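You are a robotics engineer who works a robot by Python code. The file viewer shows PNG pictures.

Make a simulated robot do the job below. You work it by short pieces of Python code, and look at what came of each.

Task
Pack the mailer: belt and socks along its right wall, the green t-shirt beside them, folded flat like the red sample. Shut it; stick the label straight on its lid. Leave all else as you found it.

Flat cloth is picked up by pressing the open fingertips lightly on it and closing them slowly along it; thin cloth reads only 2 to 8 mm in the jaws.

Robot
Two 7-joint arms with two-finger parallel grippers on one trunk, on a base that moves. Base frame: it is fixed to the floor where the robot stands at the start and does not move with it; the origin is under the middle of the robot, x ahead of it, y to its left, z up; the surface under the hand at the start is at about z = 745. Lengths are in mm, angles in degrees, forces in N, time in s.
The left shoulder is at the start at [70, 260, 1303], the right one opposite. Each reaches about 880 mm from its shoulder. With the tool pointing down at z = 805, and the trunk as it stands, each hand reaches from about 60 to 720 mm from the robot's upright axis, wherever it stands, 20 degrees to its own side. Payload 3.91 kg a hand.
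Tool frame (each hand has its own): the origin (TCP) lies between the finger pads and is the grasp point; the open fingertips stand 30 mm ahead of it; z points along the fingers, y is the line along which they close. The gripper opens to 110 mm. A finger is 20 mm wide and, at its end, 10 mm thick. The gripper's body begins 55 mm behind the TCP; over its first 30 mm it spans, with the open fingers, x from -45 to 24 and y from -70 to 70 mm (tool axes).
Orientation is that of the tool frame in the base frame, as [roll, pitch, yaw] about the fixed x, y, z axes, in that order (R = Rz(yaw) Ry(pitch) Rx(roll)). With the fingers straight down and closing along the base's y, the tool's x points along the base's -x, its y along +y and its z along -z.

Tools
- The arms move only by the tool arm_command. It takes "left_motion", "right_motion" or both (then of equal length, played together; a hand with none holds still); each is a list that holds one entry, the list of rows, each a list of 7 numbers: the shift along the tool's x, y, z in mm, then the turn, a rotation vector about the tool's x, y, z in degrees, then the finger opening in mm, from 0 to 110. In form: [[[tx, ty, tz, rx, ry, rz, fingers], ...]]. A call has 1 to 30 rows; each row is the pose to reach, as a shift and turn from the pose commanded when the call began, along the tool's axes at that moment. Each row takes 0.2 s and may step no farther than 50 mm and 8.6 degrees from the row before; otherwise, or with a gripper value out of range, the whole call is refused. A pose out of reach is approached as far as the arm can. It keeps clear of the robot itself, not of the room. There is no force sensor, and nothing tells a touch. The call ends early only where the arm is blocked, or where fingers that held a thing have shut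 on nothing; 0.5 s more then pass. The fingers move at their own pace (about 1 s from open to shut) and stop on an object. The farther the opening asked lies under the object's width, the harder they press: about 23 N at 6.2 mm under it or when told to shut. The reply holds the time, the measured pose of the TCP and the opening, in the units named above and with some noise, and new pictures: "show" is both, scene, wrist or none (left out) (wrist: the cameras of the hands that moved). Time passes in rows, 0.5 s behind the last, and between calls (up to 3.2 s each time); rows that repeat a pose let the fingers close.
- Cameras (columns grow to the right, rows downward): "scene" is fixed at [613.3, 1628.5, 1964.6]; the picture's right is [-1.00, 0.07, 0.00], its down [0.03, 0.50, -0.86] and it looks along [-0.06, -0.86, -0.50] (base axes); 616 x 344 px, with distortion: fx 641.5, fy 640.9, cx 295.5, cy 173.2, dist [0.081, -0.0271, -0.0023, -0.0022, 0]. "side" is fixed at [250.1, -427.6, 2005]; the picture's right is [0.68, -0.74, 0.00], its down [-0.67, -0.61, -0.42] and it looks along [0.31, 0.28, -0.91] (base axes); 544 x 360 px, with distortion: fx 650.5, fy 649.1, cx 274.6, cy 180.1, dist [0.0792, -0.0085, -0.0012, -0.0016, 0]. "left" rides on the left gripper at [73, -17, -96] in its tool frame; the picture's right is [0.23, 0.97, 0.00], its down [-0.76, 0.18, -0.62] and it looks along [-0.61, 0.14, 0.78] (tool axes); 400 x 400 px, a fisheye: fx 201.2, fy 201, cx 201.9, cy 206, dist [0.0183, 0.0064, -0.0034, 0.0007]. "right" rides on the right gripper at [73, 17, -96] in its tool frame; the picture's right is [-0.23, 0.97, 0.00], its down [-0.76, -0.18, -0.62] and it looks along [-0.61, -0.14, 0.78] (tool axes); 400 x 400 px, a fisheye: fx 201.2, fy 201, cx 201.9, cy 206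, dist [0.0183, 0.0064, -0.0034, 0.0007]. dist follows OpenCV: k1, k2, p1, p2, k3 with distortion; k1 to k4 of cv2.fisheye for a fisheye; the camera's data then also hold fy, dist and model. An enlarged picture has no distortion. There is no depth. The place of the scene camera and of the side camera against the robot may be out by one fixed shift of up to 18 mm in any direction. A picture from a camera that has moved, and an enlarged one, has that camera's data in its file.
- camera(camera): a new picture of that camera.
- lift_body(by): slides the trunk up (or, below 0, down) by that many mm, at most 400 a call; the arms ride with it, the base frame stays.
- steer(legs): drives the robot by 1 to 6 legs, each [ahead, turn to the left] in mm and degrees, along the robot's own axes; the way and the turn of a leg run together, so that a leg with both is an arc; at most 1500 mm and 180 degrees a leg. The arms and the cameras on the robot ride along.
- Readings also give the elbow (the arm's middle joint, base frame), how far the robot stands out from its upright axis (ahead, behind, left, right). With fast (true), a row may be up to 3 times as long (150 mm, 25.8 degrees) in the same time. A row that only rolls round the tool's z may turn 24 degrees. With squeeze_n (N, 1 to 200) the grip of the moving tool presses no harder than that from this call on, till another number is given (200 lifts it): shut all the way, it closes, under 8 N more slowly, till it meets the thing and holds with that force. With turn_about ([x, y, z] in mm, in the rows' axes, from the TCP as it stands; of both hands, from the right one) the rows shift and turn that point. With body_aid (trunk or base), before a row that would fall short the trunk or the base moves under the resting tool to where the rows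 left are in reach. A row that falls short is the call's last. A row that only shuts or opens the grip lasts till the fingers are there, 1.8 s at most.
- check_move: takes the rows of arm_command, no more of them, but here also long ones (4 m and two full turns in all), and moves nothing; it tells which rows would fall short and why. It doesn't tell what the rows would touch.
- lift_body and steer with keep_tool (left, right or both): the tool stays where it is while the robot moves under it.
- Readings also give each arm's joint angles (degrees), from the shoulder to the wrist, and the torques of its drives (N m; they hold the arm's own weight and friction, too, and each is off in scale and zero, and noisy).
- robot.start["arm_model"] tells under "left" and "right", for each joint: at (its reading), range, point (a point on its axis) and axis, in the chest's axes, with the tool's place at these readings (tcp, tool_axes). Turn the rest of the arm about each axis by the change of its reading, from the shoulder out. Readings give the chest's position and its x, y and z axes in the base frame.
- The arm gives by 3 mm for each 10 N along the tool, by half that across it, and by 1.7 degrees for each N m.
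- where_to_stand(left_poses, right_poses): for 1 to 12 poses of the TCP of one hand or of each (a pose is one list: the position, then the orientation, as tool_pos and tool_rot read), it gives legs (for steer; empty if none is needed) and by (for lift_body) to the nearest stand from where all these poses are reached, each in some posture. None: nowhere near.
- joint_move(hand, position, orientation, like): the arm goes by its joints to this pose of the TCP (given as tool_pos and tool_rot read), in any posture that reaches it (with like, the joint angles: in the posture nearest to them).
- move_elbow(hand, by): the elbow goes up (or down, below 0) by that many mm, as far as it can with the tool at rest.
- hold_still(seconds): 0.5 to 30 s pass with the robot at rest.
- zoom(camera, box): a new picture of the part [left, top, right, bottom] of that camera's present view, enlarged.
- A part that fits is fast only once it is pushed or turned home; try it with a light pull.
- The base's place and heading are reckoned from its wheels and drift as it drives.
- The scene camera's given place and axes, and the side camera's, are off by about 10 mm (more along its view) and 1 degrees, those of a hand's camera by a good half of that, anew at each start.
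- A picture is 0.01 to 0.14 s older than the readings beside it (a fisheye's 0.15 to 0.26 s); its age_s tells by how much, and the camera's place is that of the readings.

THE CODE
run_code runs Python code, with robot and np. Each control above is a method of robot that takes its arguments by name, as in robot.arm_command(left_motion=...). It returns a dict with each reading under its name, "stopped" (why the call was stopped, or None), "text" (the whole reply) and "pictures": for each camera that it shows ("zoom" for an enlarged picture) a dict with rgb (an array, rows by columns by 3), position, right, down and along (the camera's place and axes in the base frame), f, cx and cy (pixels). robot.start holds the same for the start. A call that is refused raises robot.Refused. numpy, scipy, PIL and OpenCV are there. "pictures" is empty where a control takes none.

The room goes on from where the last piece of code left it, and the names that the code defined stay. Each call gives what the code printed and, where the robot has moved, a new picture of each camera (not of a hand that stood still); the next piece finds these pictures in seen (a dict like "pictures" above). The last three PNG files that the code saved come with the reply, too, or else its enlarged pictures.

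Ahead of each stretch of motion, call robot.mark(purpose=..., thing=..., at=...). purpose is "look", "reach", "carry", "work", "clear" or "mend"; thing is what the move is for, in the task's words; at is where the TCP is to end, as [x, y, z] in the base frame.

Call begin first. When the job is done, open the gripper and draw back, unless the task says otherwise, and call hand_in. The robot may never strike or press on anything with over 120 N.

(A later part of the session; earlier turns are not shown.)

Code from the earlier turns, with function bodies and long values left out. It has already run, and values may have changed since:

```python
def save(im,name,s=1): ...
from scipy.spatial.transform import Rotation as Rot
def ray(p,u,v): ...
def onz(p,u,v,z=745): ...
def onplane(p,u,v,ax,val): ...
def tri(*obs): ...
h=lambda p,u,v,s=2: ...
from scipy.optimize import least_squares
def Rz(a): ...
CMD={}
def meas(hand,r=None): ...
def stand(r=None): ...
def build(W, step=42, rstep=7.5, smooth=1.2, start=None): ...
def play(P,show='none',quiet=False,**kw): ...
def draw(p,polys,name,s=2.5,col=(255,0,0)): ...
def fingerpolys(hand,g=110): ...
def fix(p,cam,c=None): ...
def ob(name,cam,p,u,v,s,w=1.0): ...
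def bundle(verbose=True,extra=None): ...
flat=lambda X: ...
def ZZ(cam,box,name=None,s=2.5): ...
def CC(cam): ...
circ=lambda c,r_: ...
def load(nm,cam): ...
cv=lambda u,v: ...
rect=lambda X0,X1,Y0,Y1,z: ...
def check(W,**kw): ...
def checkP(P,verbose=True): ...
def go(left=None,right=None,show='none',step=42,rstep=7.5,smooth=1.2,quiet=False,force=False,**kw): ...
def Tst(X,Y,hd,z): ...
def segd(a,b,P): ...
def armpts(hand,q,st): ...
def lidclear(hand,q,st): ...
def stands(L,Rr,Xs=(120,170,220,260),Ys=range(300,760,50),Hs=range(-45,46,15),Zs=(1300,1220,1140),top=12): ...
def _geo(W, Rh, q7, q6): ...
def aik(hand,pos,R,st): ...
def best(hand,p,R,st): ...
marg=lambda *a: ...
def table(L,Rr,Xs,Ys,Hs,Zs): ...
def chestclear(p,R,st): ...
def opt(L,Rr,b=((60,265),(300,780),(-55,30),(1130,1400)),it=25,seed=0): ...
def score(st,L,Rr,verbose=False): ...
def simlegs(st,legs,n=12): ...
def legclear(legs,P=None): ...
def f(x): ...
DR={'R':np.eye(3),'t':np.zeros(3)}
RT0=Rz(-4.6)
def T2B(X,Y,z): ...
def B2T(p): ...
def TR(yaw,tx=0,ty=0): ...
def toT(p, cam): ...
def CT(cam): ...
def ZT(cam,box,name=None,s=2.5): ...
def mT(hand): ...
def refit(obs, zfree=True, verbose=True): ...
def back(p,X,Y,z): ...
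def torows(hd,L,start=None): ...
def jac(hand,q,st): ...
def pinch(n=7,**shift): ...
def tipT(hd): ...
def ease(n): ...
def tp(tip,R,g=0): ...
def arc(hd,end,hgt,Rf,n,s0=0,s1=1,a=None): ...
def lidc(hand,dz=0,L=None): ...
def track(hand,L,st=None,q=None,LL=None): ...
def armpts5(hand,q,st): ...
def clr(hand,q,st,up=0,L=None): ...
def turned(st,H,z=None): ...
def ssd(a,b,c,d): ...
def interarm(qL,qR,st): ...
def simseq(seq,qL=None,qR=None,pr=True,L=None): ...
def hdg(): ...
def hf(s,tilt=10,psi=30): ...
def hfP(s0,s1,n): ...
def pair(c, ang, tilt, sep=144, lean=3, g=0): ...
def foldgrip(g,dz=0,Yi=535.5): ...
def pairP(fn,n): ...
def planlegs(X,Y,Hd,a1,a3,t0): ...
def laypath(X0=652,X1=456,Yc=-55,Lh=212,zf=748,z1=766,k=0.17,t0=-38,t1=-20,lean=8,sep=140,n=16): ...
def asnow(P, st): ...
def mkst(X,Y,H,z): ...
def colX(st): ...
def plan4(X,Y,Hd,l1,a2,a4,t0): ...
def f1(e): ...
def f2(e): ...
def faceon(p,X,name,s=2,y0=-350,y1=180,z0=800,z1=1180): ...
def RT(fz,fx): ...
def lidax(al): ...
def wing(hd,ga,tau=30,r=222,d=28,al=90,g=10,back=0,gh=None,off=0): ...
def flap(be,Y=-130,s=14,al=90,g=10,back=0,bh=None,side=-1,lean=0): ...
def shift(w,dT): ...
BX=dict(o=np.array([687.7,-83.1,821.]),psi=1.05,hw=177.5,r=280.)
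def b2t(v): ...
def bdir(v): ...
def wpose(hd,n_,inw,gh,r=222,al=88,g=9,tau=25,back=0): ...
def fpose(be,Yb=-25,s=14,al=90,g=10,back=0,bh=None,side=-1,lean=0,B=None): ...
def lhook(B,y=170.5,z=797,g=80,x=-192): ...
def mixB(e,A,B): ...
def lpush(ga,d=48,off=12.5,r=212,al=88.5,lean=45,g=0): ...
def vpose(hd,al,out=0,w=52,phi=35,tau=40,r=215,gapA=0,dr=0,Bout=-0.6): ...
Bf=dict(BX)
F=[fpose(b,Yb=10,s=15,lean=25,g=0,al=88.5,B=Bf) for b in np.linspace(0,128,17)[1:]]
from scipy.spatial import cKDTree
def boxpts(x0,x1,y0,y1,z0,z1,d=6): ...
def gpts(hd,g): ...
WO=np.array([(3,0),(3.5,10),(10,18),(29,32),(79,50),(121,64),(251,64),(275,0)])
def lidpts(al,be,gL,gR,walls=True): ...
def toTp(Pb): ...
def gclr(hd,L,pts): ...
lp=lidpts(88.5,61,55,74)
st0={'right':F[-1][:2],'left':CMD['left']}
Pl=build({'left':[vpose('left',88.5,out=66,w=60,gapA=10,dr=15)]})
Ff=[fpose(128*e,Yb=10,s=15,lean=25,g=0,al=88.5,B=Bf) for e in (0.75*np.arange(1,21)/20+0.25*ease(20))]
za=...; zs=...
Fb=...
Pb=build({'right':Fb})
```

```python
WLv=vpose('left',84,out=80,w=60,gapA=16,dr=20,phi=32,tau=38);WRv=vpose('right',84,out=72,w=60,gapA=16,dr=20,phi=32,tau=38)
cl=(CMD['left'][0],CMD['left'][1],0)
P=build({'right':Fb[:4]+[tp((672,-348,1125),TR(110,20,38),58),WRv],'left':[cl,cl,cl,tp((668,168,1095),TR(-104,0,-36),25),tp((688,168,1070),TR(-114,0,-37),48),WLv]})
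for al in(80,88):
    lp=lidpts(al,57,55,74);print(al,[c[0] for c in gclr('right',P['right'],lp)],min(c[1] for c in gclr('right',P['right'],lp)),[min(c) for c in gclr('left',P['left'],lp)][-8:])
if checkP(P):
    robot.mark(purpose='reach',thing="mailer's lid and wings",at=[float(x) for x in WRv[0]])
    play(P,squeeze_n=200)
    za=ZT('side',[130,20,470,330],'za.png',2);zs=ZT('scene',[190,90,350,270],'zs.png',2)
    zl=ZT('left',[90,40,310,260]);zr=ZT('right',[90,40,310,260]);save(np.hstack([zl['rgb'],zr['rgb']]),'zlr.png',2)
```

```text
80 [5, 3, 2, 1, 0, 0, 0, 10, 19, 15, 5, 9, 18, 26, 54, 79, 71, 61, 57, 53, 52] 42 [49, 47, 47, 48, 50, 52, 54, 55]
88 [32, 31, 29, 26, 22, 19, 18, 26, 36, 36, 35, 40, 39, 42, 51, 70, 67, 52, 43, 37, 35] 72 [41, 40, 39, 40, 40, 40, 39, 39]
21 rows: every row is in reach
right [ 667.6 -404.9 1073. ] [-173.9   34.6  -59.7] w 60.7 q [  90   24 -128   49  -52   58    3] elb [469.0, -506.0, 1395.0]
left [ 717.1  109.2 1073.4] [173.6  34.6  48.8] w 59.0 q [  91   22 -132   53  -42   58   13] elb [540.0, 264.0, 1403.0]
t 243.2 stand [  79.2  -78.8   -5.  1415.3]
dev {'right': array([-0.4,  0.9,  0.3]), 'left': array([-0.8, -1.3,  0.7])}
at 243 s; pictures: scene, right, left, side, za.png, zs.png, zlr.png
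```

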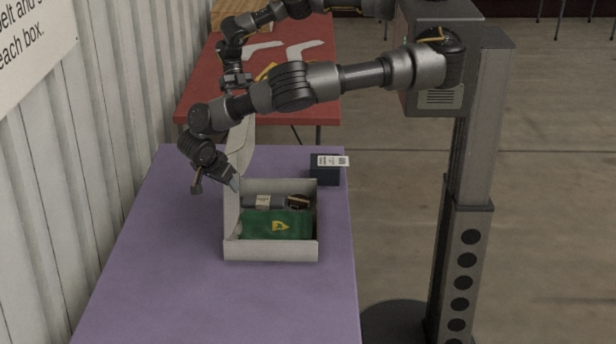

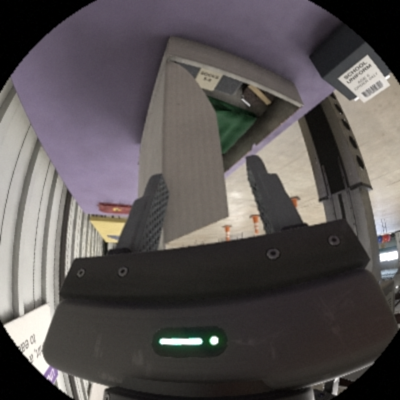

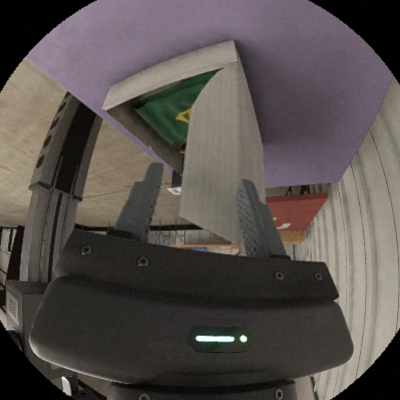

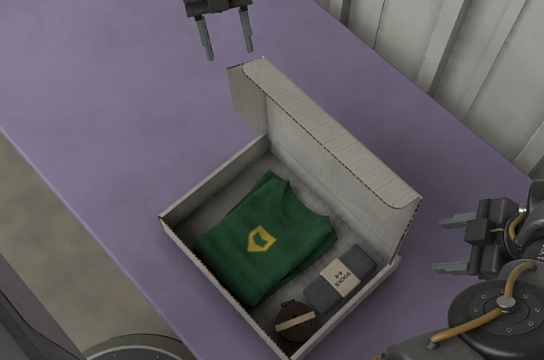

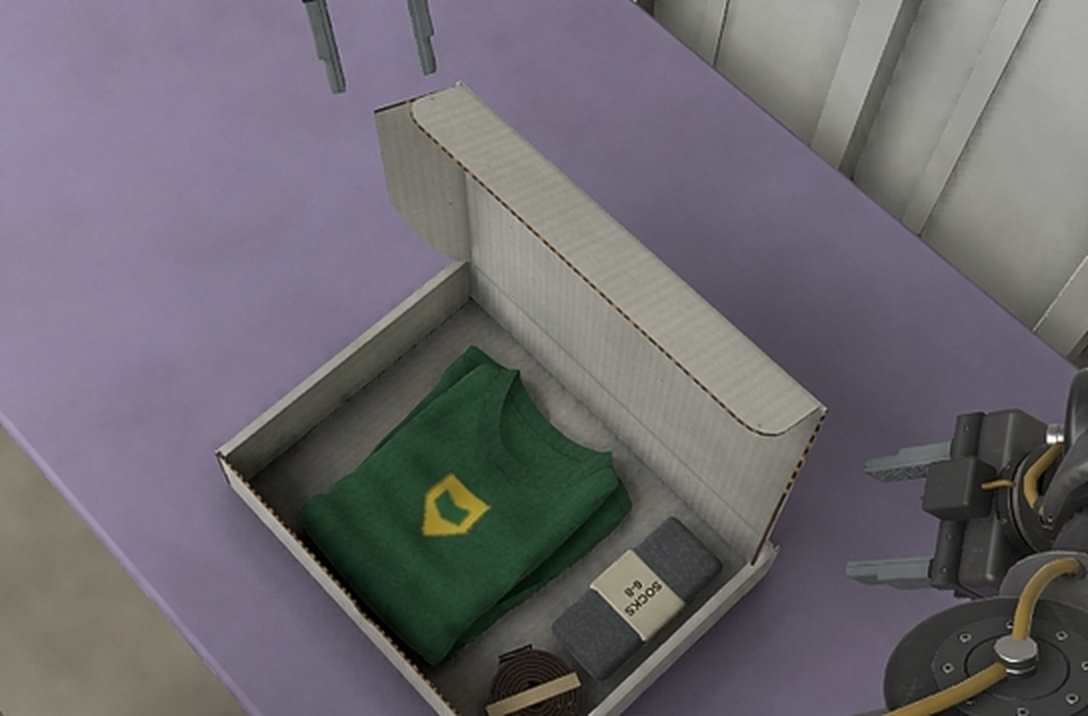

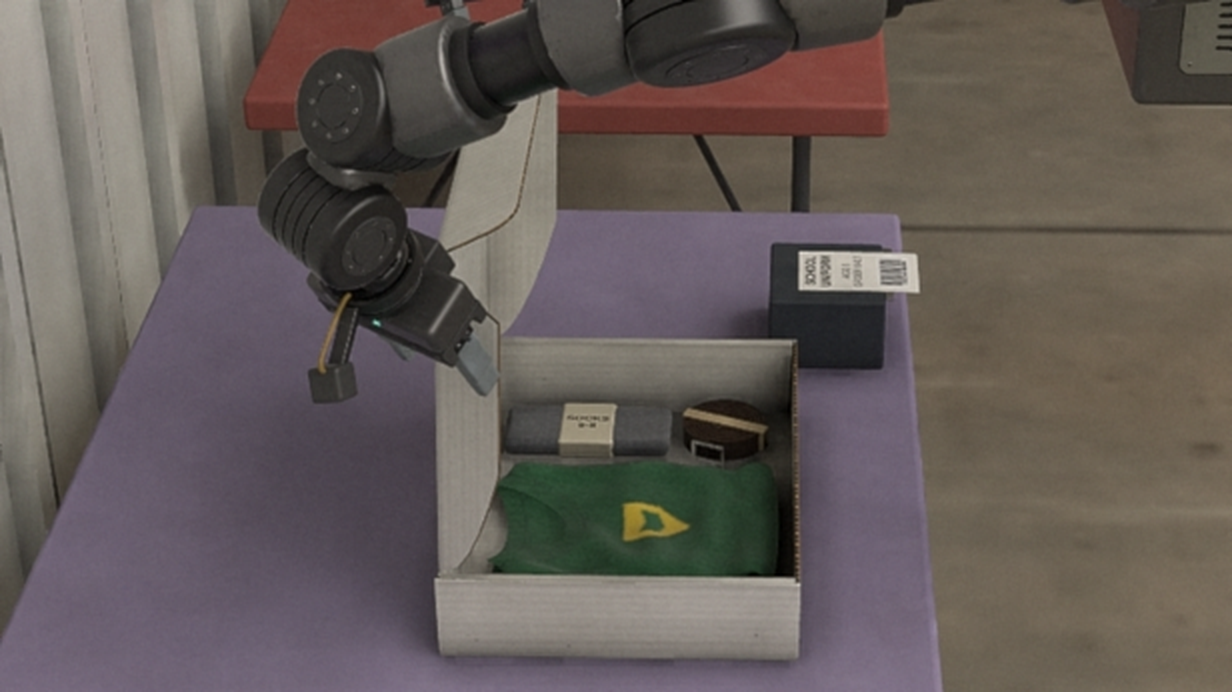

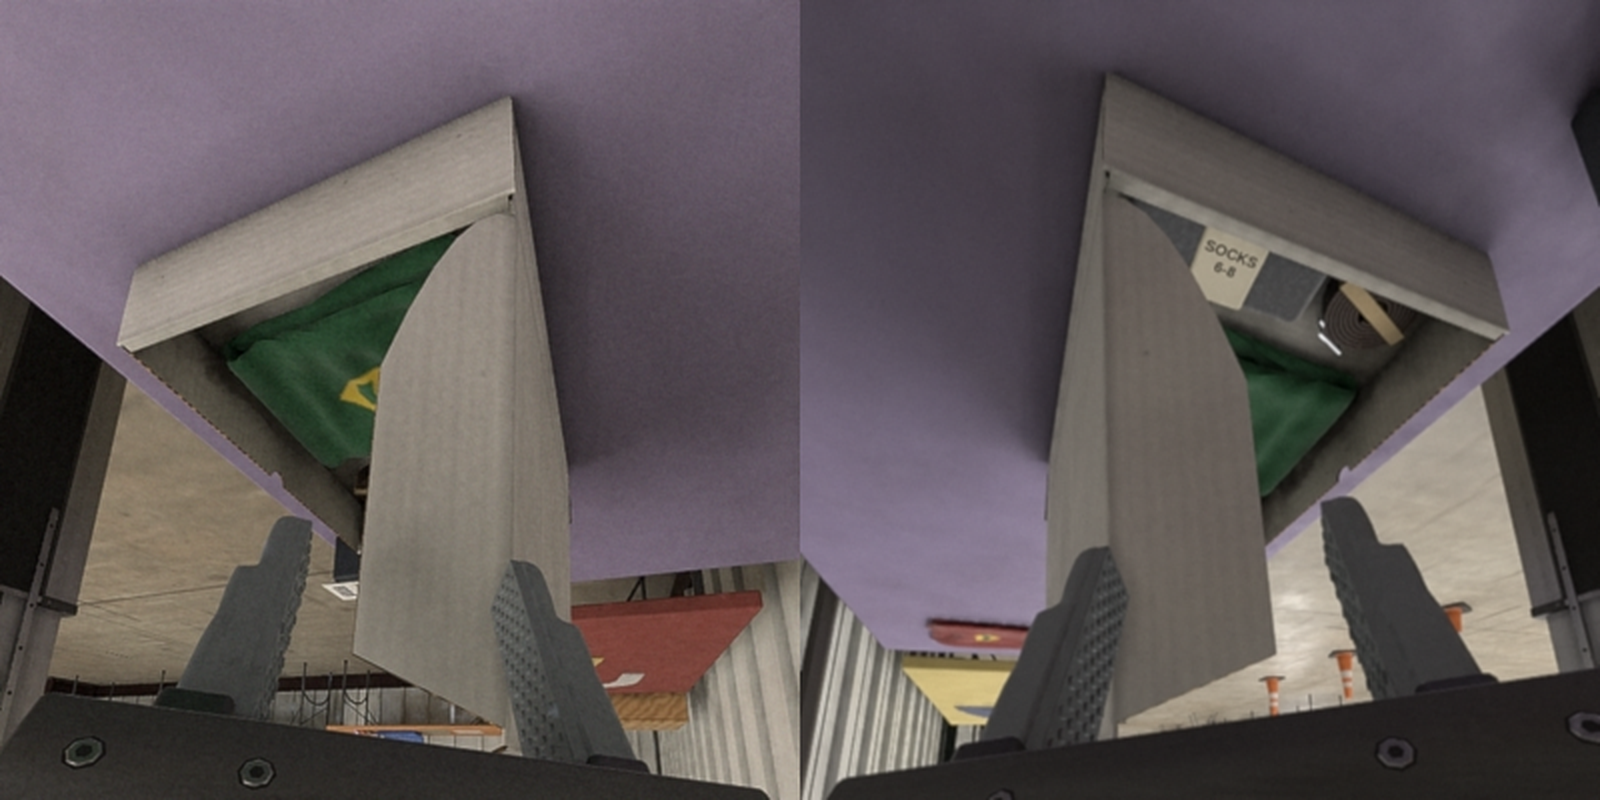

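```python
def mpt(name,x):
    ox,oy,psi,al,be,gL,gR=x;u,n=lidax(al);Y=np.array([0,1.,0]);R=np.radians
    wg=lambda s,r,d,g:s*177.5*Y+r*u+d*(s*np.cos(R(g))*Y+np.sin(R(g))*n)
    D={'BL':[2,189,0],'BR':[2,-189,0],'FL':[-284,189,0],'FR':[-284,-189,0],'cL':279*u+177.5*Y,'cR':279*u-177.5*Y,
       'tL':wg(1,251,64,gL),'tR':wg(-1,251,64,gR),'kL':wg(1,121,64,gL),'kR':wg(-1,121,64,gR)}
    if isinstance(name,tuple): v=279*u+name[0]*(np.cos(R(be))*u+np.sin(R(be))*n)+name[1]*Y
    else: v=np.array(D[name],float)
    return np.array([ox,oy,821.])+Rz(psi)@v
def fitbox(obs,x0,edge=()):
    def f(x):
        res=[]
        for nm,p,u,v in obs:
            o,d=ray(p,u,v);w=mpt(nm,x)-o;res+=list(w-d*(w@d))
        for dd,p,u,v in edge:
            o,d=ray(p,u,v);a,b=mpt((dd,0),x),mpt((dd,100),x);nn=np.cross(d,b-a);res.append((a-o)@nn/np.linalg.norm(nn))
        return np.r_[res,0.01*(x-np.array(x0))]
    s=least_squares(f,x0);print('fit',s.x.round(1).tolist(),'res',np.linalg.norm(s.fun[:3*len(obs)].reshape(-1,3),axis=1).round(1).tolist(),s.fun[3*len(obs):-7].round(1));return s.x
obs=[('BL',*h(zl,514,188)),('BL',*h(zs,435,578)),('FL',*h(zl,119,345)),('FL',*h(zs,801,580)),('FL',*h(za,218,453)),('BR',*h(zr,304,168)),('BR',*h(za,779,547)),('FR',*h(zr,708,332)),('FR',*h(zs,798,340)),
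 ('cL',*h(za,459,82)),('cR',*h(za,826,411)),('tL',*h(za,375,112)),('tL',*h(zl,354,652)),('tL',*h(zs,500,321)),('tR',*h(zr,476,654)),('kL',*h(zl,381,366)),('kR',*h(zr,446,380))]
xb=fitbox(obs,[729,-85,0,86,60,55,73],edge=[(66,*h(za,600,291)),(66,*h(zs,527,165))])
BX.update(o=np.array([xb[0],xb[1],821.]),psi=xb[2])
```

```text
fit [729.4, -83.2, 0.0, 87.5, 61.1, 51.9, 68.9] res [2.3, 1.2, 1.9, 2.6, 0.7, 1.5, 0.8, 1.7, 2.0, 0.6, 0.4, 0.4, 1.7, 1.6, 2.0, 1.6, 0.5] [-0.9  1.1]
at 243 s; pictures: none, as the robot has not moved
```

```python
kw=dict(phi=32,tau=38)
W={hd:[vpose(hd,87,out=(34 if hd=='left' else 26),w=56,gapA=10,dr=4,**kw)+(22,),vpose(hd,87,w=50,gapA=1,Bout=-3.5,**kw)+(11,)]+[vpose(hd,a,w=50,Bout=-3.5,**kw)+(22,) for a in np.linspace(84,50,8)] for hd in('left','right')}
P=build(W,smooth=1.0)
if checkP(P):
    robot.mark(purpose='work',thing="mailer's lid",at=[float(x) for x in W['right'][-1][0]])
    play(P)
    za=ZT('side',[130,60,470,360],'za.png',2);zs=ZT('scene',[190,110,350,270],'zs.png',2)
    zl=ZT('left',[120,20,300,220]);zr=ZT('right',[100,20,280,220]);save(np.hstack([zl['rgb'],zr['rgb']]),'zlr.png',2)
```

```text
14 rows: every row is in reach
left [576.6  44.9 997.4] [146.5  11.7  37.5] w 50.8 q [  79   42 -119  109  -20  -15    8] elb [479.0, 383.0, 1341.0]
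right [ 541.5 -319.4  998.1] [-146.2   11.7  -48.6] w 50.5 q [  72   49 -110  110  -26  -14    3] elb [356.0, -632.0, 1324.0]
t 246.6 stand [  78.7  -78.8   -5.  1414.9]
dev {'left': array([-1.4, -0.6,  2. ]), 'right': array([-1.3, -0.4,  2.7])}
at 247 s; pictures: scene, right, left, side, za.png, zs.png, zlr.png
```

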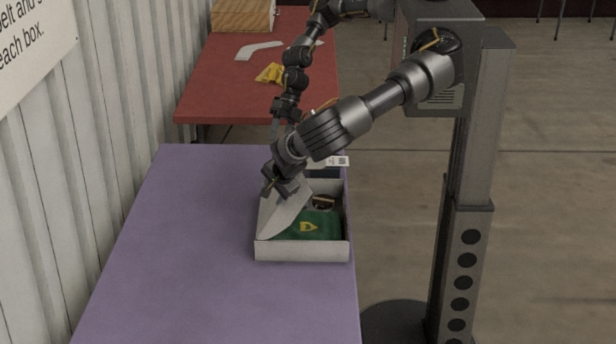

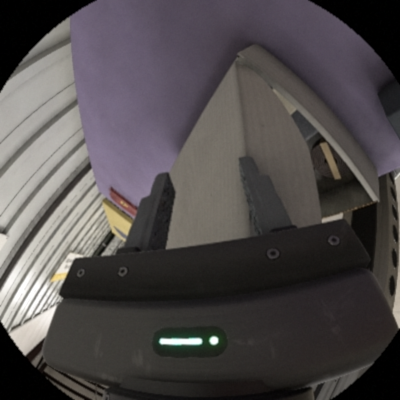

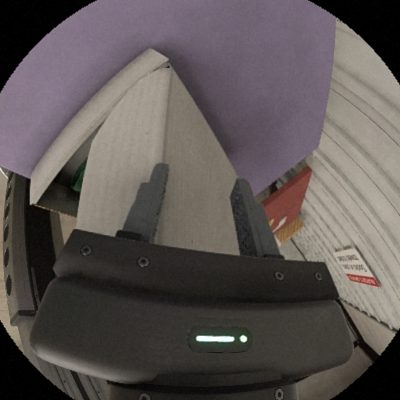

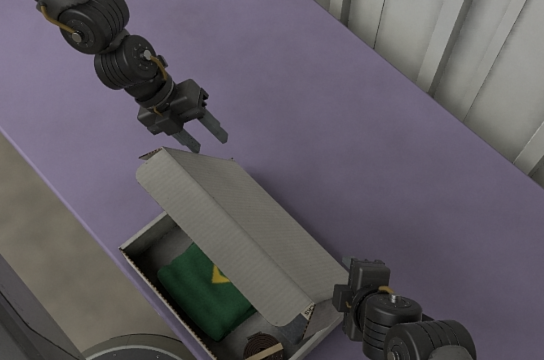

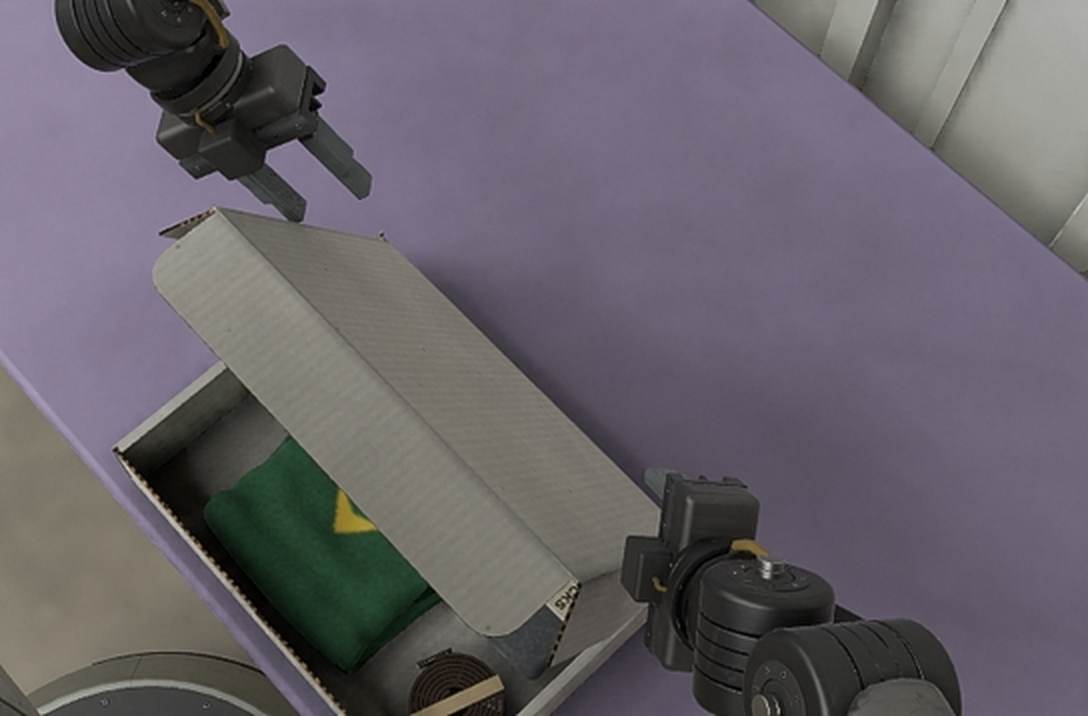

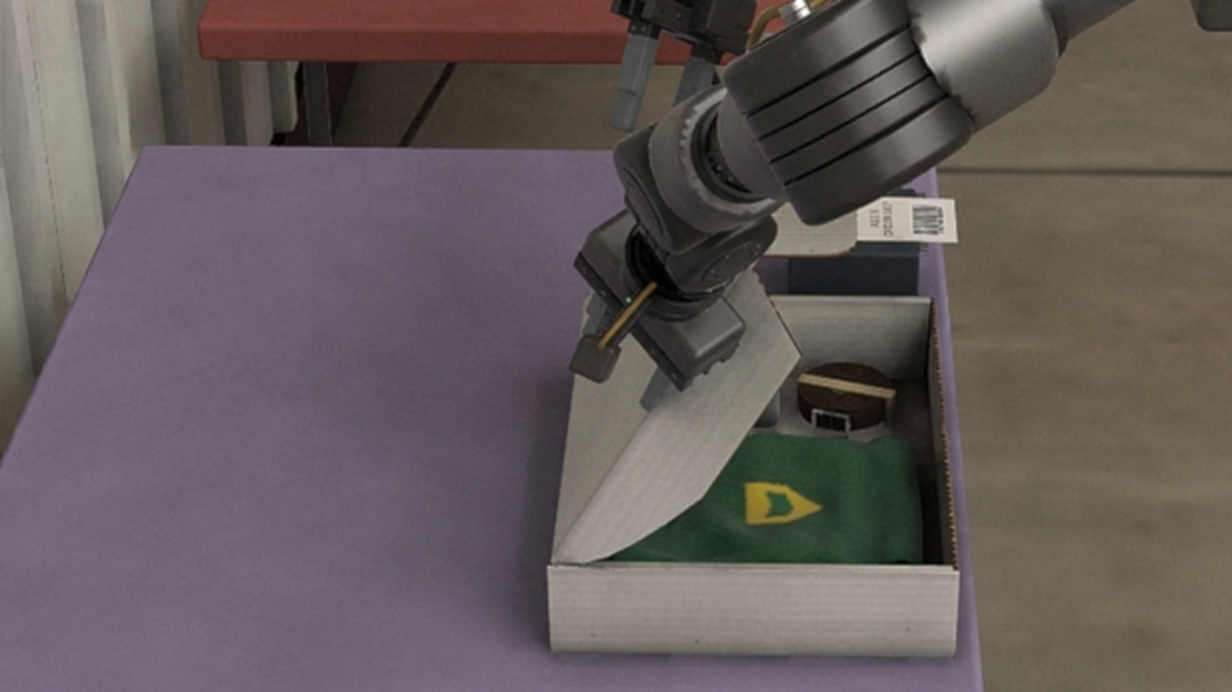

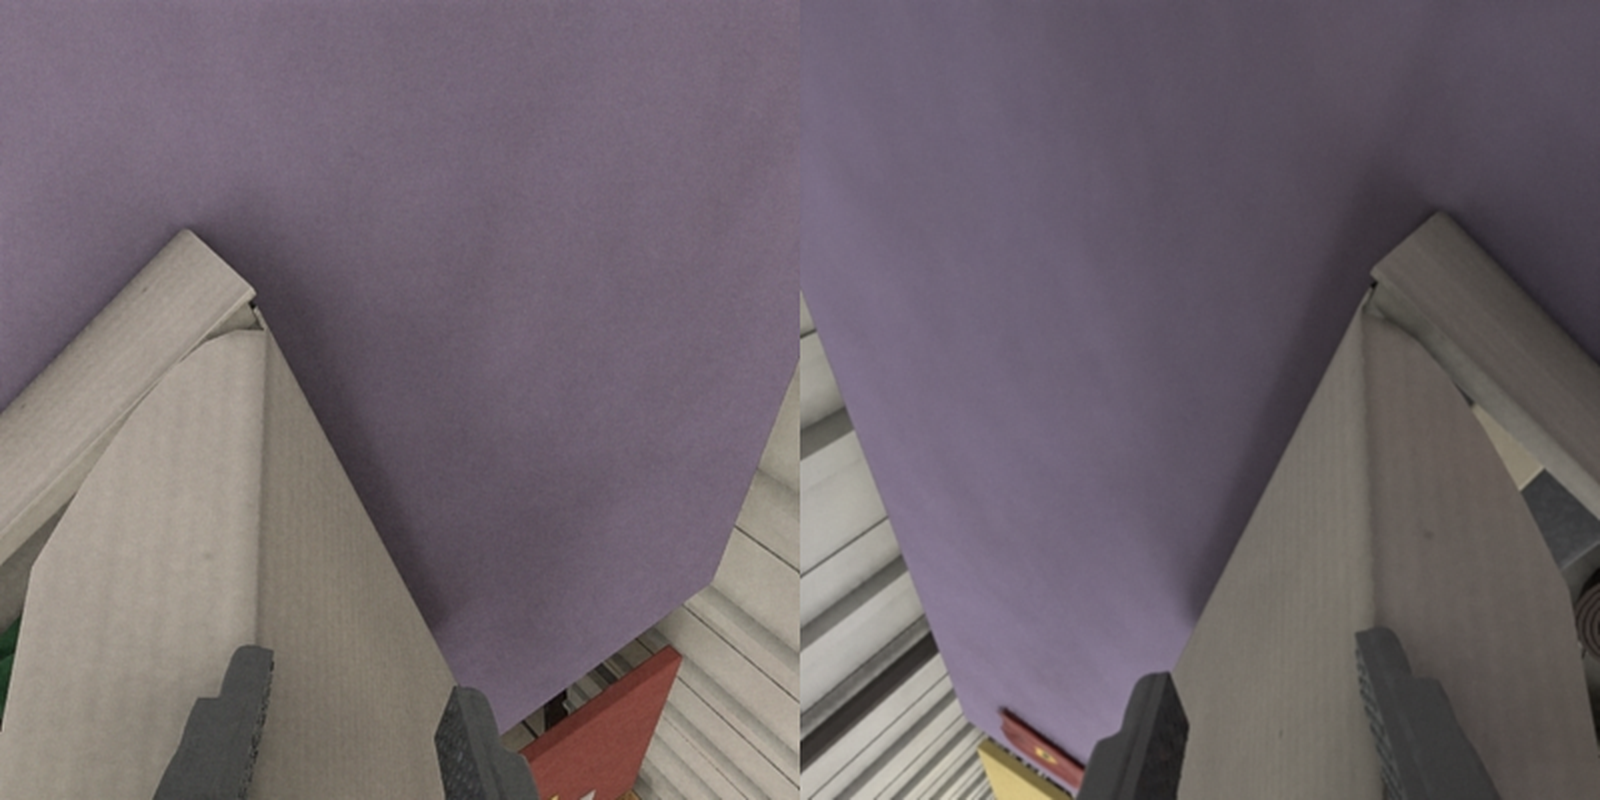

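```python
obs=[('BL',*h(zl,256,293)),('BL',*h(zs,547,566)),('FL',*h(zs,959,570)),('FL',*h(za,114,448)),('BR',*h(zr,571,273)),('FR',*h(zs,934,297)),
 ('cL',*h(za,216,208)),('cR',*h(za,581,584)),('tL',*h(za,161,233)),('tL',*h(zs,802,355)),('tR',*h(za,551,668)),('kL',*h(zl,31,568)),('kL',*h(zs,703,497)),('kR',*h(zr,767,593))]
xb=fitbox(obs,[635,-85,0,55,60,52,69],edge=[(66,*h(za,320,462))])
BX.update(o=np.array([xb[0],xb[1],821.]),psi=xb[2])
lp=lidpts(*xb[3:]);print(gclr('left',[(*meas('left'),50)],lp),gclr('right',[(*meas('right'),50)],lp))
for hd in('left','right'):
    p,R=meas(hd);u,n=lidax(xb[3])
    for k in(1,-1):
        q=Rz(-BX['psi'])@(toTp(np.array([p+R@[-10,k*25,30]]))[0]-BX['o']);print(hd,k,'r',round(q@u),'n',round(q@n,1),'y',round(q[1],1))
zc=ZT('scene',[245,205,305,255],'zc.png',2);zl2=ZT('left',[130,50,190,120]);zr2=ZT('right',[215,40,275,110]);save(np.hstack([zl2['rgb'],zr2['rgb']]),'zlr.png',2)
```

```text
fit [635.5, -83.3, 0.1, 59.5, 59.2, 54.3, 73.9] res [0.4, 0.9, 0.6, 0.5, 1.4, 0.5, 0.5, 1.3, 0.7, 0.4, 1.2, 0.9, 0.8, 1.3] [-0.]
[(0, 12)] [(1, 13)]
left 1 r 167 n -46.8 y 146.9
left -1 r 160 n -5.1 y 173.6
right 1 r 161 n -5.1 y -174.4
right -1 r 168 n -47.0 y -147.9
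at 247 s; pictures: zc.png, zlr.png
```

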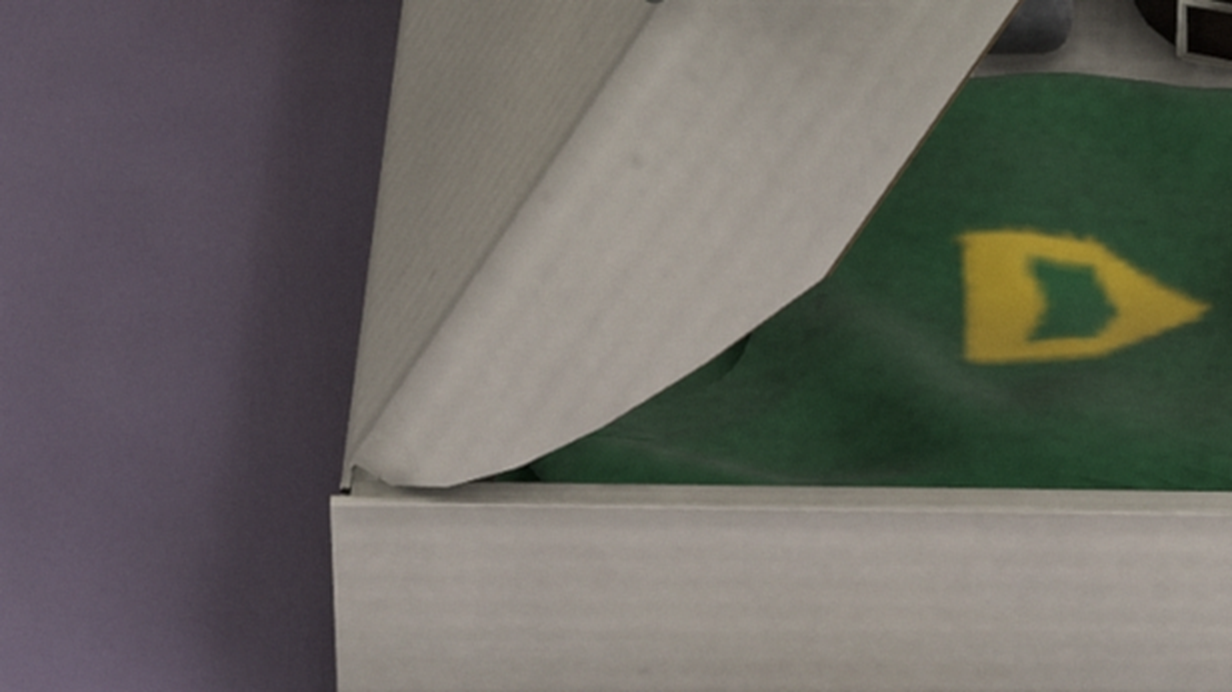

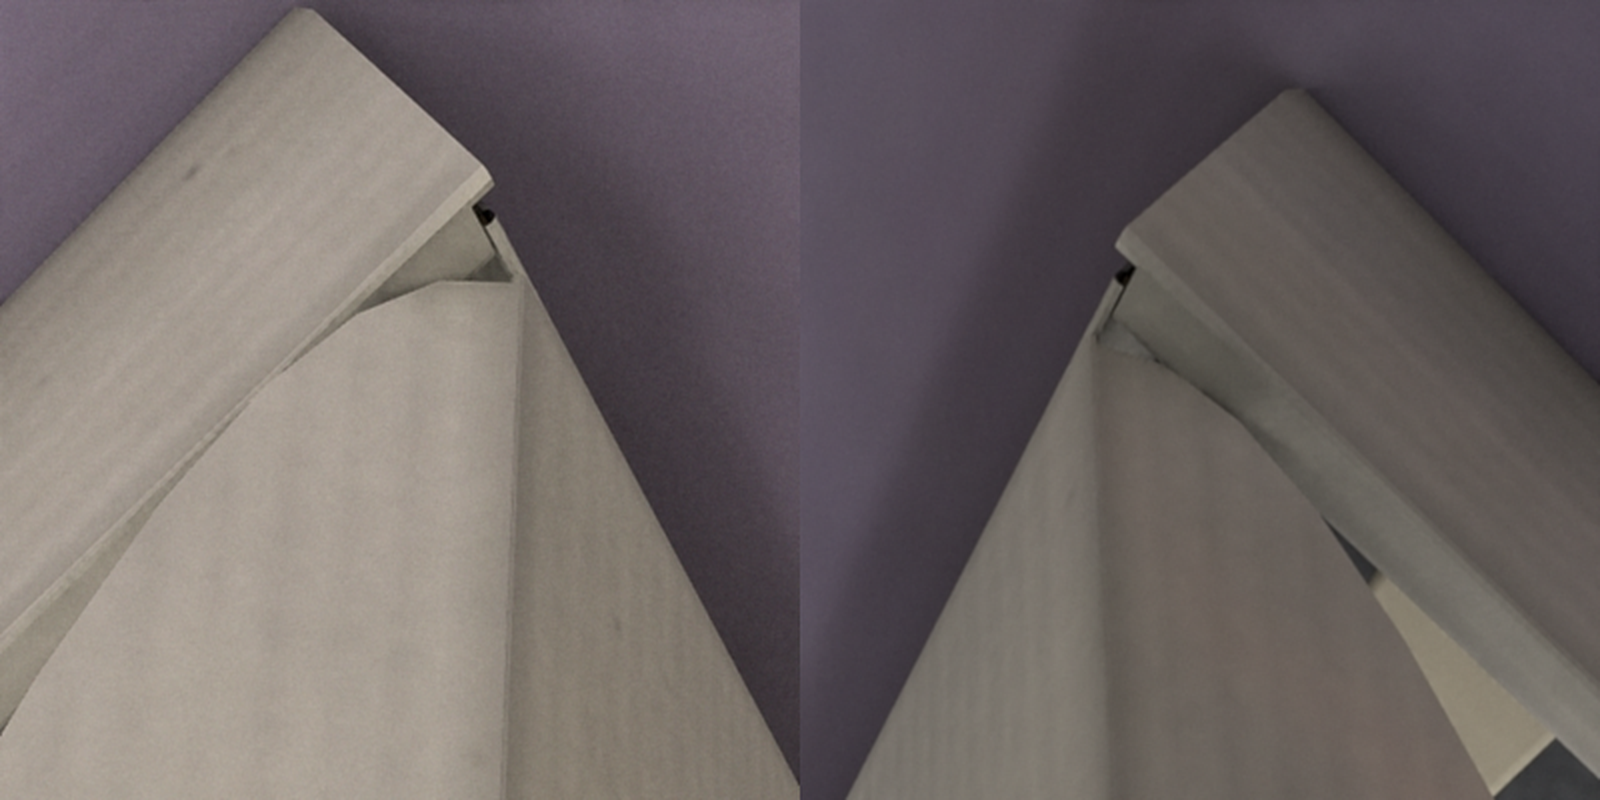

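```python
kw=dict(phi=53,tau=40,w=78)
def stepsV(hd):
    o=46 if hd=='left' else 30
    return [vpose(hd,60.5,out=o*0.5,gapA=52,r=178,Bout=0,phi=42,tau=39,w=64)+(20,),vpose(hd,60.5,out=o,gapA=46,r=195,Bout=0,**kw)+(20,),vpose(hd,60.5,out=o-(4 if hd=='left' else 8),r=208,Bout=0,**kw)+(18,)]
W={hd:stepsV(hd) for hd in('left','right')}
P=build(W,smooth=0.8)
def fing(hd,L,al):
    u,n=lidax(al);o=[]
    for p,R,g in L:
        Q=[Rz(-BX['psi'])@(toTp(np.array([p+R@[-10,k*g/2,30]]))[0]-BX['o']) for k in((1,-1) if hd=='left' else(-1,1))]
        o.append([(int(q@u),int(q@n),int(abs(q[1])-177.5)) for q in Q])
    return o
for hd in P:
    print(hd);[print('  A,B (r,n,out)',a) for a in fing(hd,P[hd],60.5)]
    print([gclr(hd,P[hd],lidpts(a,59,54,72))[-1] for a in(60,)],[c[1] for c in gclr(hd,P[hd],lidpts(60,59,54,72))],[c[1] for c in gclr(hd,P[hd][:5],lidpts(72,59,54,72))])
Cl={hd:[vpose(hd,a,r=208,Bout=-3.5,**kw) for a in (60.5,55,50,40,30,22)] for hd in P}
for hd in P: print([gclr(hd,[c],lidpts(a,59,95,95))[0] for c,a in zip(Cl[hd],(60.5,55,50,40,30,22))],[(np.round(q).astype(int).tolist(),e) for q,e in track(hd,P[hd]+Cl[hd])][-6::2])
checkP({hd:P[hd]+Cl[hd] for hd in P})
```

```text
left
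  A,B (r,n,out) [(169, -47, -26), (163, -3, 4)]
  A,B (r,n,out) [(175, -51, -21), (173, -4, 17)]
  A,B (r,n,out) [(184, -51, -18), (184, -3, 31)]
  A,B (r,n,out) [(195, -44, -16), (195, 2, 44)]
  A,B (r,n,out) [(200, -28, -17), (200, 18, 44)]
  A,B (r,n,out) [(205, -11, -19), (205, 35, 42)]
  A,B (r,n,out) [(208, -1, -20), (208, 45, 41)]
[(3, 17)] [21, 37, 48, 50, 37, 24, 17] [0, 3, 7, 11, 11]
right
  A,B (r,n,out) [(169, -46, -29), (163, -2, 1)]
  A,B (r,n,out) [(175, -51, -28), (173, -4, 10)]
  A,B (r,n,out) [(184, -51, -29), (184, -3, 20)]
  A,B (r,n,out) [(195, -44, -32), (195, 2, 28)]
  A,B (r,n,out) [(200, -28, -35), (200, 18, 26)]
  A,B (r,n,out) [(205, -11, -38), (205, 35, 23)]
  A,B (r,n,out) [(208, -1, -40), (207, 45, 21)]
[(3, 10)] [19, 33, 40, 41, 27, 14, 10] [0, 2, 1, 1, 0]
[(1, 0), (1, 0), (1, 0), (1, 0), (1, 0), (1, 0)] [([88, 32, -122, 110, -38, -2, 13], 0.0), ([83, 34, -124, 120, -33, -23, 8], 0.0), ([59, 40, -127, 123, 6, -53, -37], 0.0)]
[(1, 0), (1, 0), (1, 0), (1, 0), (1, 0), (1, 0)] [([82, 39, -113, 111, -46, -3, 8], 0.0), ([77, 42, -115, 120, -39, -23, 3], 0.0), ([52, 48, -116, 124, 3, -50, -44], 0.0)]
13 rows: every row is in reach
at 247 s; pictures: scene, side
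```

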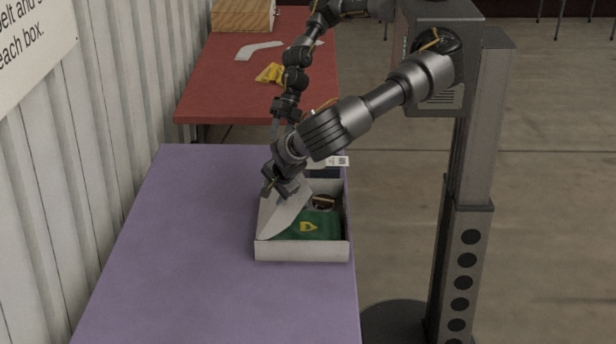

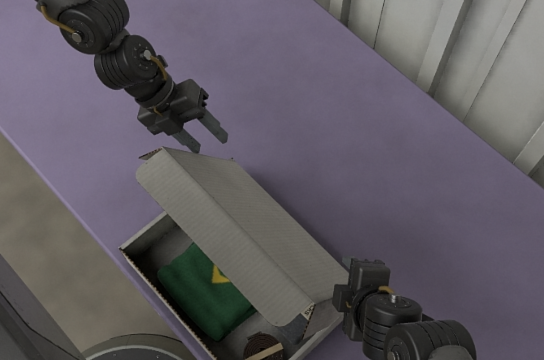

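```python
for tau,r_ in((50,205),(55,205),(55,195),(62,205)):
    kw=dict(phi=53,tau=tau,w=78)
    Cl={hd:[vpose(hd,a,r=r_,Bout=-3.5,**kw) for a in (60.5,50,40,30,22)] for hd in P}
    print(tau,r_,gclr('left',Cl['left'][:1],lidpts(60.5,59,95,95)),[np.round(q).astype(int).tolist() for q,e in track('left',Cl['left'])][::2]);checkP(Cl)
```

```text
50 205 [(1, 2)] [[86, 32, -123, 102, -36, 13, 7], [76, 38, -126, 118, -23, -24, -6], [56, 41, -127, 117, 11, -43, -45]]
5 rows: every row is in reach
55 205 [(1, 5)] [[85, 31, -123, 98, -35, 20, 5], [77, 38, -126, 115, -23, -15, -7], [60, 41, -128, 116, 3, -36, -38]]
5 rows: every row is in reach
55 195 [(0, 5)] [[85, 31, -123, 95, -35, 21, 4], [77, 37, -126, 113, -23, -14, -7], [61, 40, -128, 114, 3, -35, -37]]
5 rows: every row is in reach
62 205 [(1, 14)] [[84, 30, -124, 91, -34, 31, 2], [78, 37, -126, 110, -24, -4, -8], [64, 40, -129, 113, -4, -26, -32]]
5 rows: every row is in reach
at 247 s; pictures: scene, side
```

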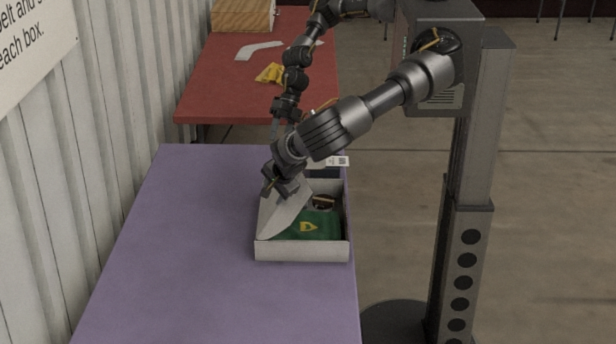

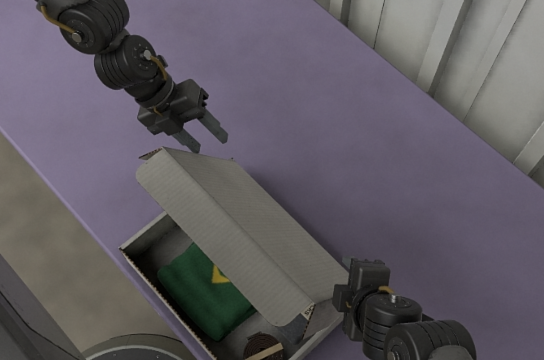

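```python
kw=dict(phi=53,tau=65,w=78)
def stepsV(hd):
    o=46 if hd=='left' else 30
    return [vpose(hd,60.5,out=o*0.5,gapA=52,r=178,Bout=0,phi=41,tau=48,w=64)+(20,),vpose(hd,60.5,out=o,gapA=46,r=192,Bout=0,phi=51,tau=59,w=78)+(20,),vpose(hd,61,out=o-(4 if hd=='left' else 8),r=205,Bout=0,**kw)+(16,)]
W={hd:stepsV(hd) for hd in('left','right')}
P=build(W,smooth=0.8)
for hd in P: print(fing(hd,P[hd],60.5)[::2],[c[1] for c in gclr(hd,P[hd],lidpts(60,59,54,72))],[c[1] for c in gclr(hd,P[hd][:6],lidpts(72,59,54,72))])
if checkP(P):
    robot.mark(purpose='mend',thing="mailer's lid wings",at=[float(x) for x in W['right'][-1][0]])
    play(P)
    za=ZT('side',[100,100,440,360],'za.png',2);zs=ZT('scene',[220,130,380,270],'zs.png',2)
    zl=ZT('left',[60,20,280,240]);zr=ZT('right',[130,20,350,240]);save(np.hstack([zl['rgb'],zr['rgb']]),'zlr.png',2)
```

```text
[[(167, -46, -27), (161, -2, 1)], [(176, -52, -20), (175, -4, 19)], [(188, -49, -15), (188, 0, 39)], [(198, -26, -17), (198, 21, 44)], [(204, -3, -20), (205, 43, 41)]] [20, 35, 50, 63, 73, 74, 64, 54, 48] [0, 3, 16, 25, 32, 32]
[[(167, -45, -29), (161, -2, 0)], [(176, -52, -27), (175, -4, 12)], [(188, -49, -29), (188, 0, 25)], [(198, -26, -35), (198, 21, 26)], [(204, -3, -40), (205, 43, 21)]] [18, 31, 45, 55, 64, 63, 53, 42, 36] [1, 1, 10, 17, 22, 19]
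9 rows: every row is in reach
left [ 540.6   72.3 1005.6] [158.1  39.   13.4] w 77.8 q [  84   33 -126   87  -37   39   -4] elb [515.0, 329.0, 1366.0]
right [ 503.5 -319.1 1005.6] [-158.1   39.1  -24.4] w 78.5 q [  79   36 -115   86  -48   36  -10] elb [421.0, -573.0, 1344.0]
t 249.4 stand [  79.3  -78.9   -5.  1416. ]
dev {'left': array([-1. , -0.8,  0.6]), 'right': array([-0.8,  0.6,  0.6])}
at 249 s; pictures: scene, right, left, side, za.png, zs.png, zlr.png
```

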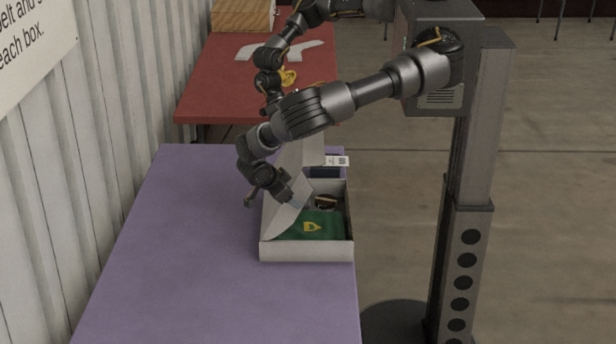

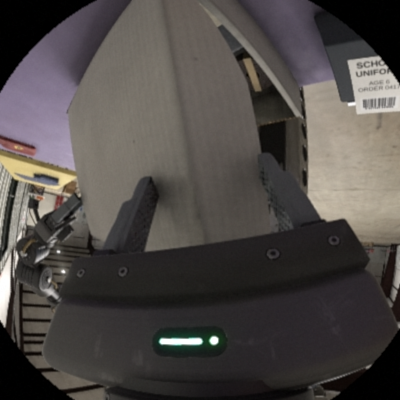

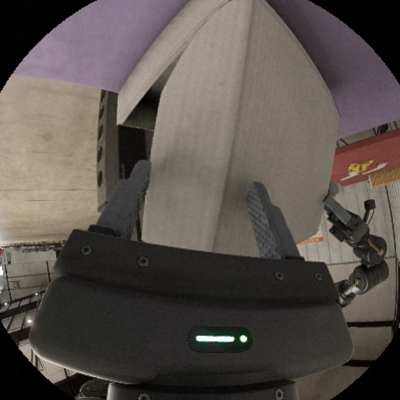

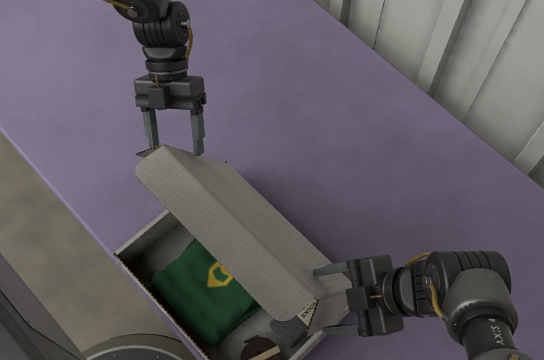

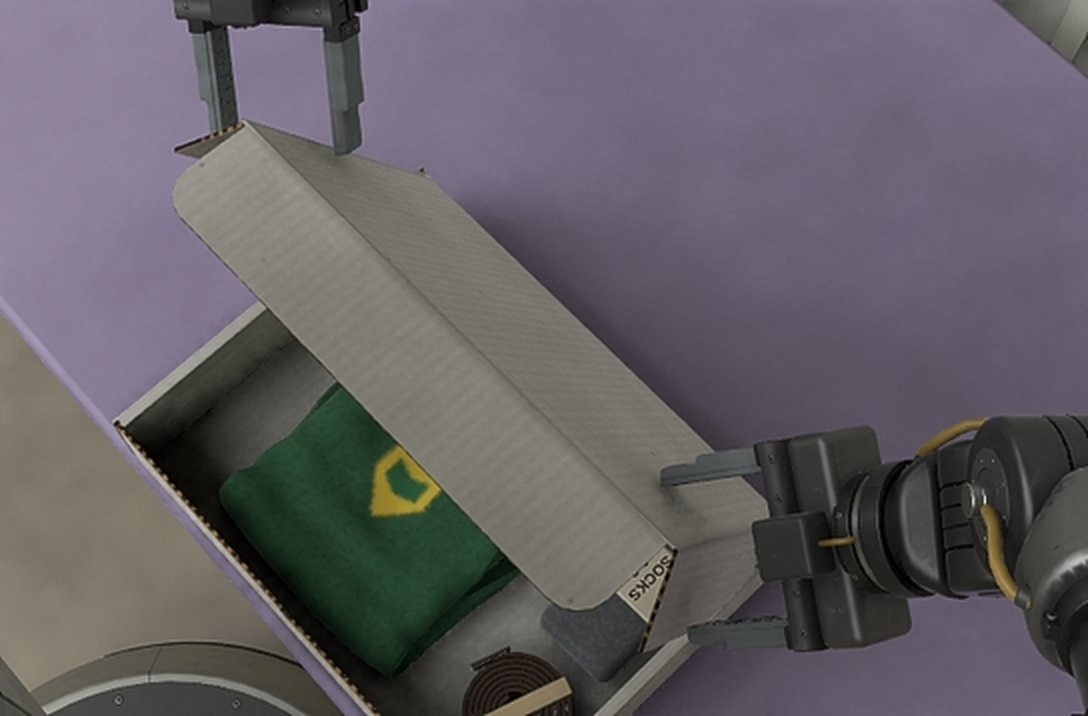

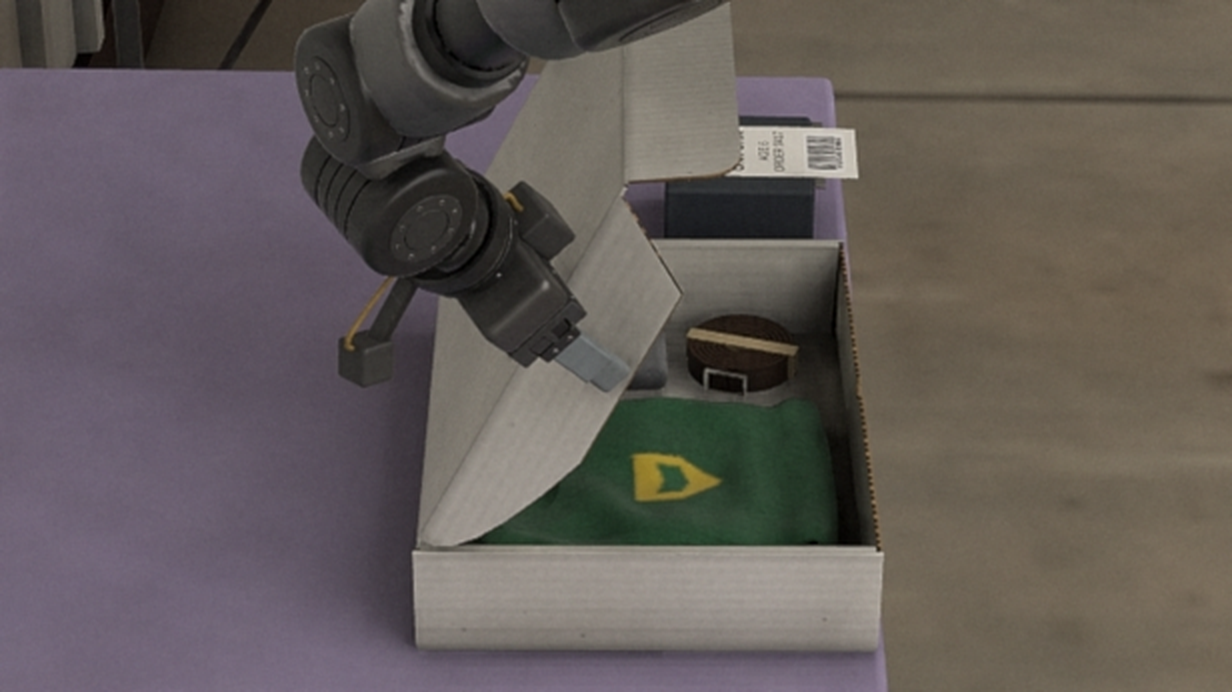

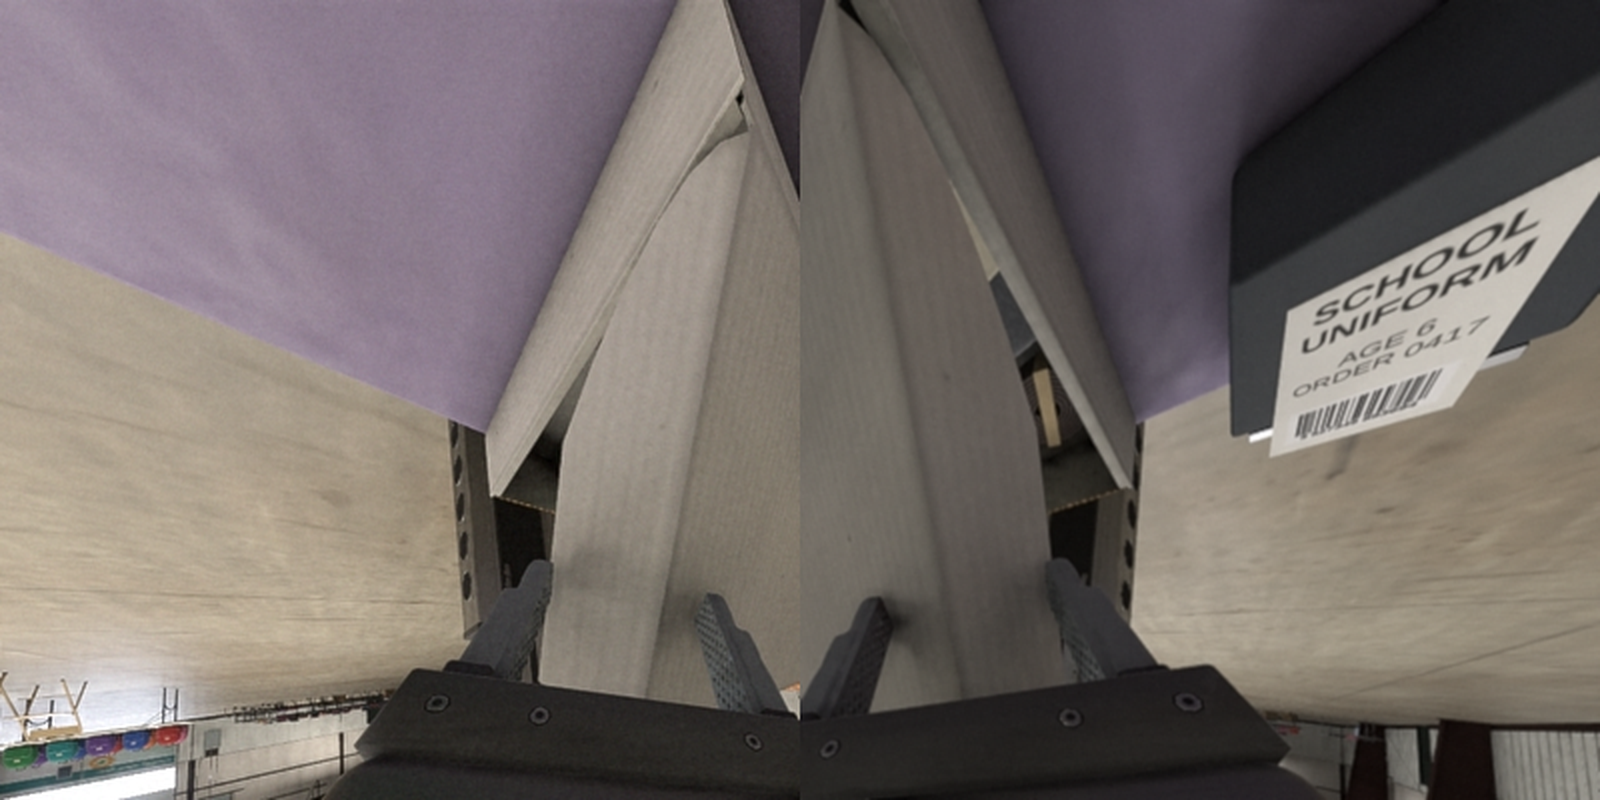

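```python
obs=[('BL',*h(zl,745,78)),('BL',*h(zs,413,548)),('FL',*h(zs,884,552)),('FL',*h(za,113,422)),('FL',*h(zl,491,495)),('FR',*h(zs,845,241)),('FR',*h(zr,331,489)),
 ('cL',*h(za,245,122)),('cR',*h(za,676,548)),('tL',*h(za,175,150)),('tL',*h(zs,683,295)),('tR',*h(za,642,651)),('kL',*h(zl,564,438)),('kL',*h(zs,581,463)),('kR',*h(zr,233,425))]
xb=fitbox(obs,[625,-83,0,62,60,52,69],edge=[(66,*h(za,350,392))])
BX.update(o=np.array([xb[0],xb[1],821.]),psi=xb[2])
for hd in('left','right'): print(hd,fing(hd,[(*meas(hd),78)],xb[3]))
```

```text
fit [624.2, -80.2, 1.0, 63.0, 62.1, 51.4, 71.5] res [1.4, 2.3, 0.3, 1.0, 1.2, 2.2, 1.3, 0.8, 1.0, 0.7, 0.6, 0.4, 2.1, 0.8, 2.0] [0.]
left [[(199, -5, -22), (197, 39, 40)]]
right [[(201, -1, -39), (200, 45, 22)]]
at 249 s; pictures: none, as the robot has not moved
```

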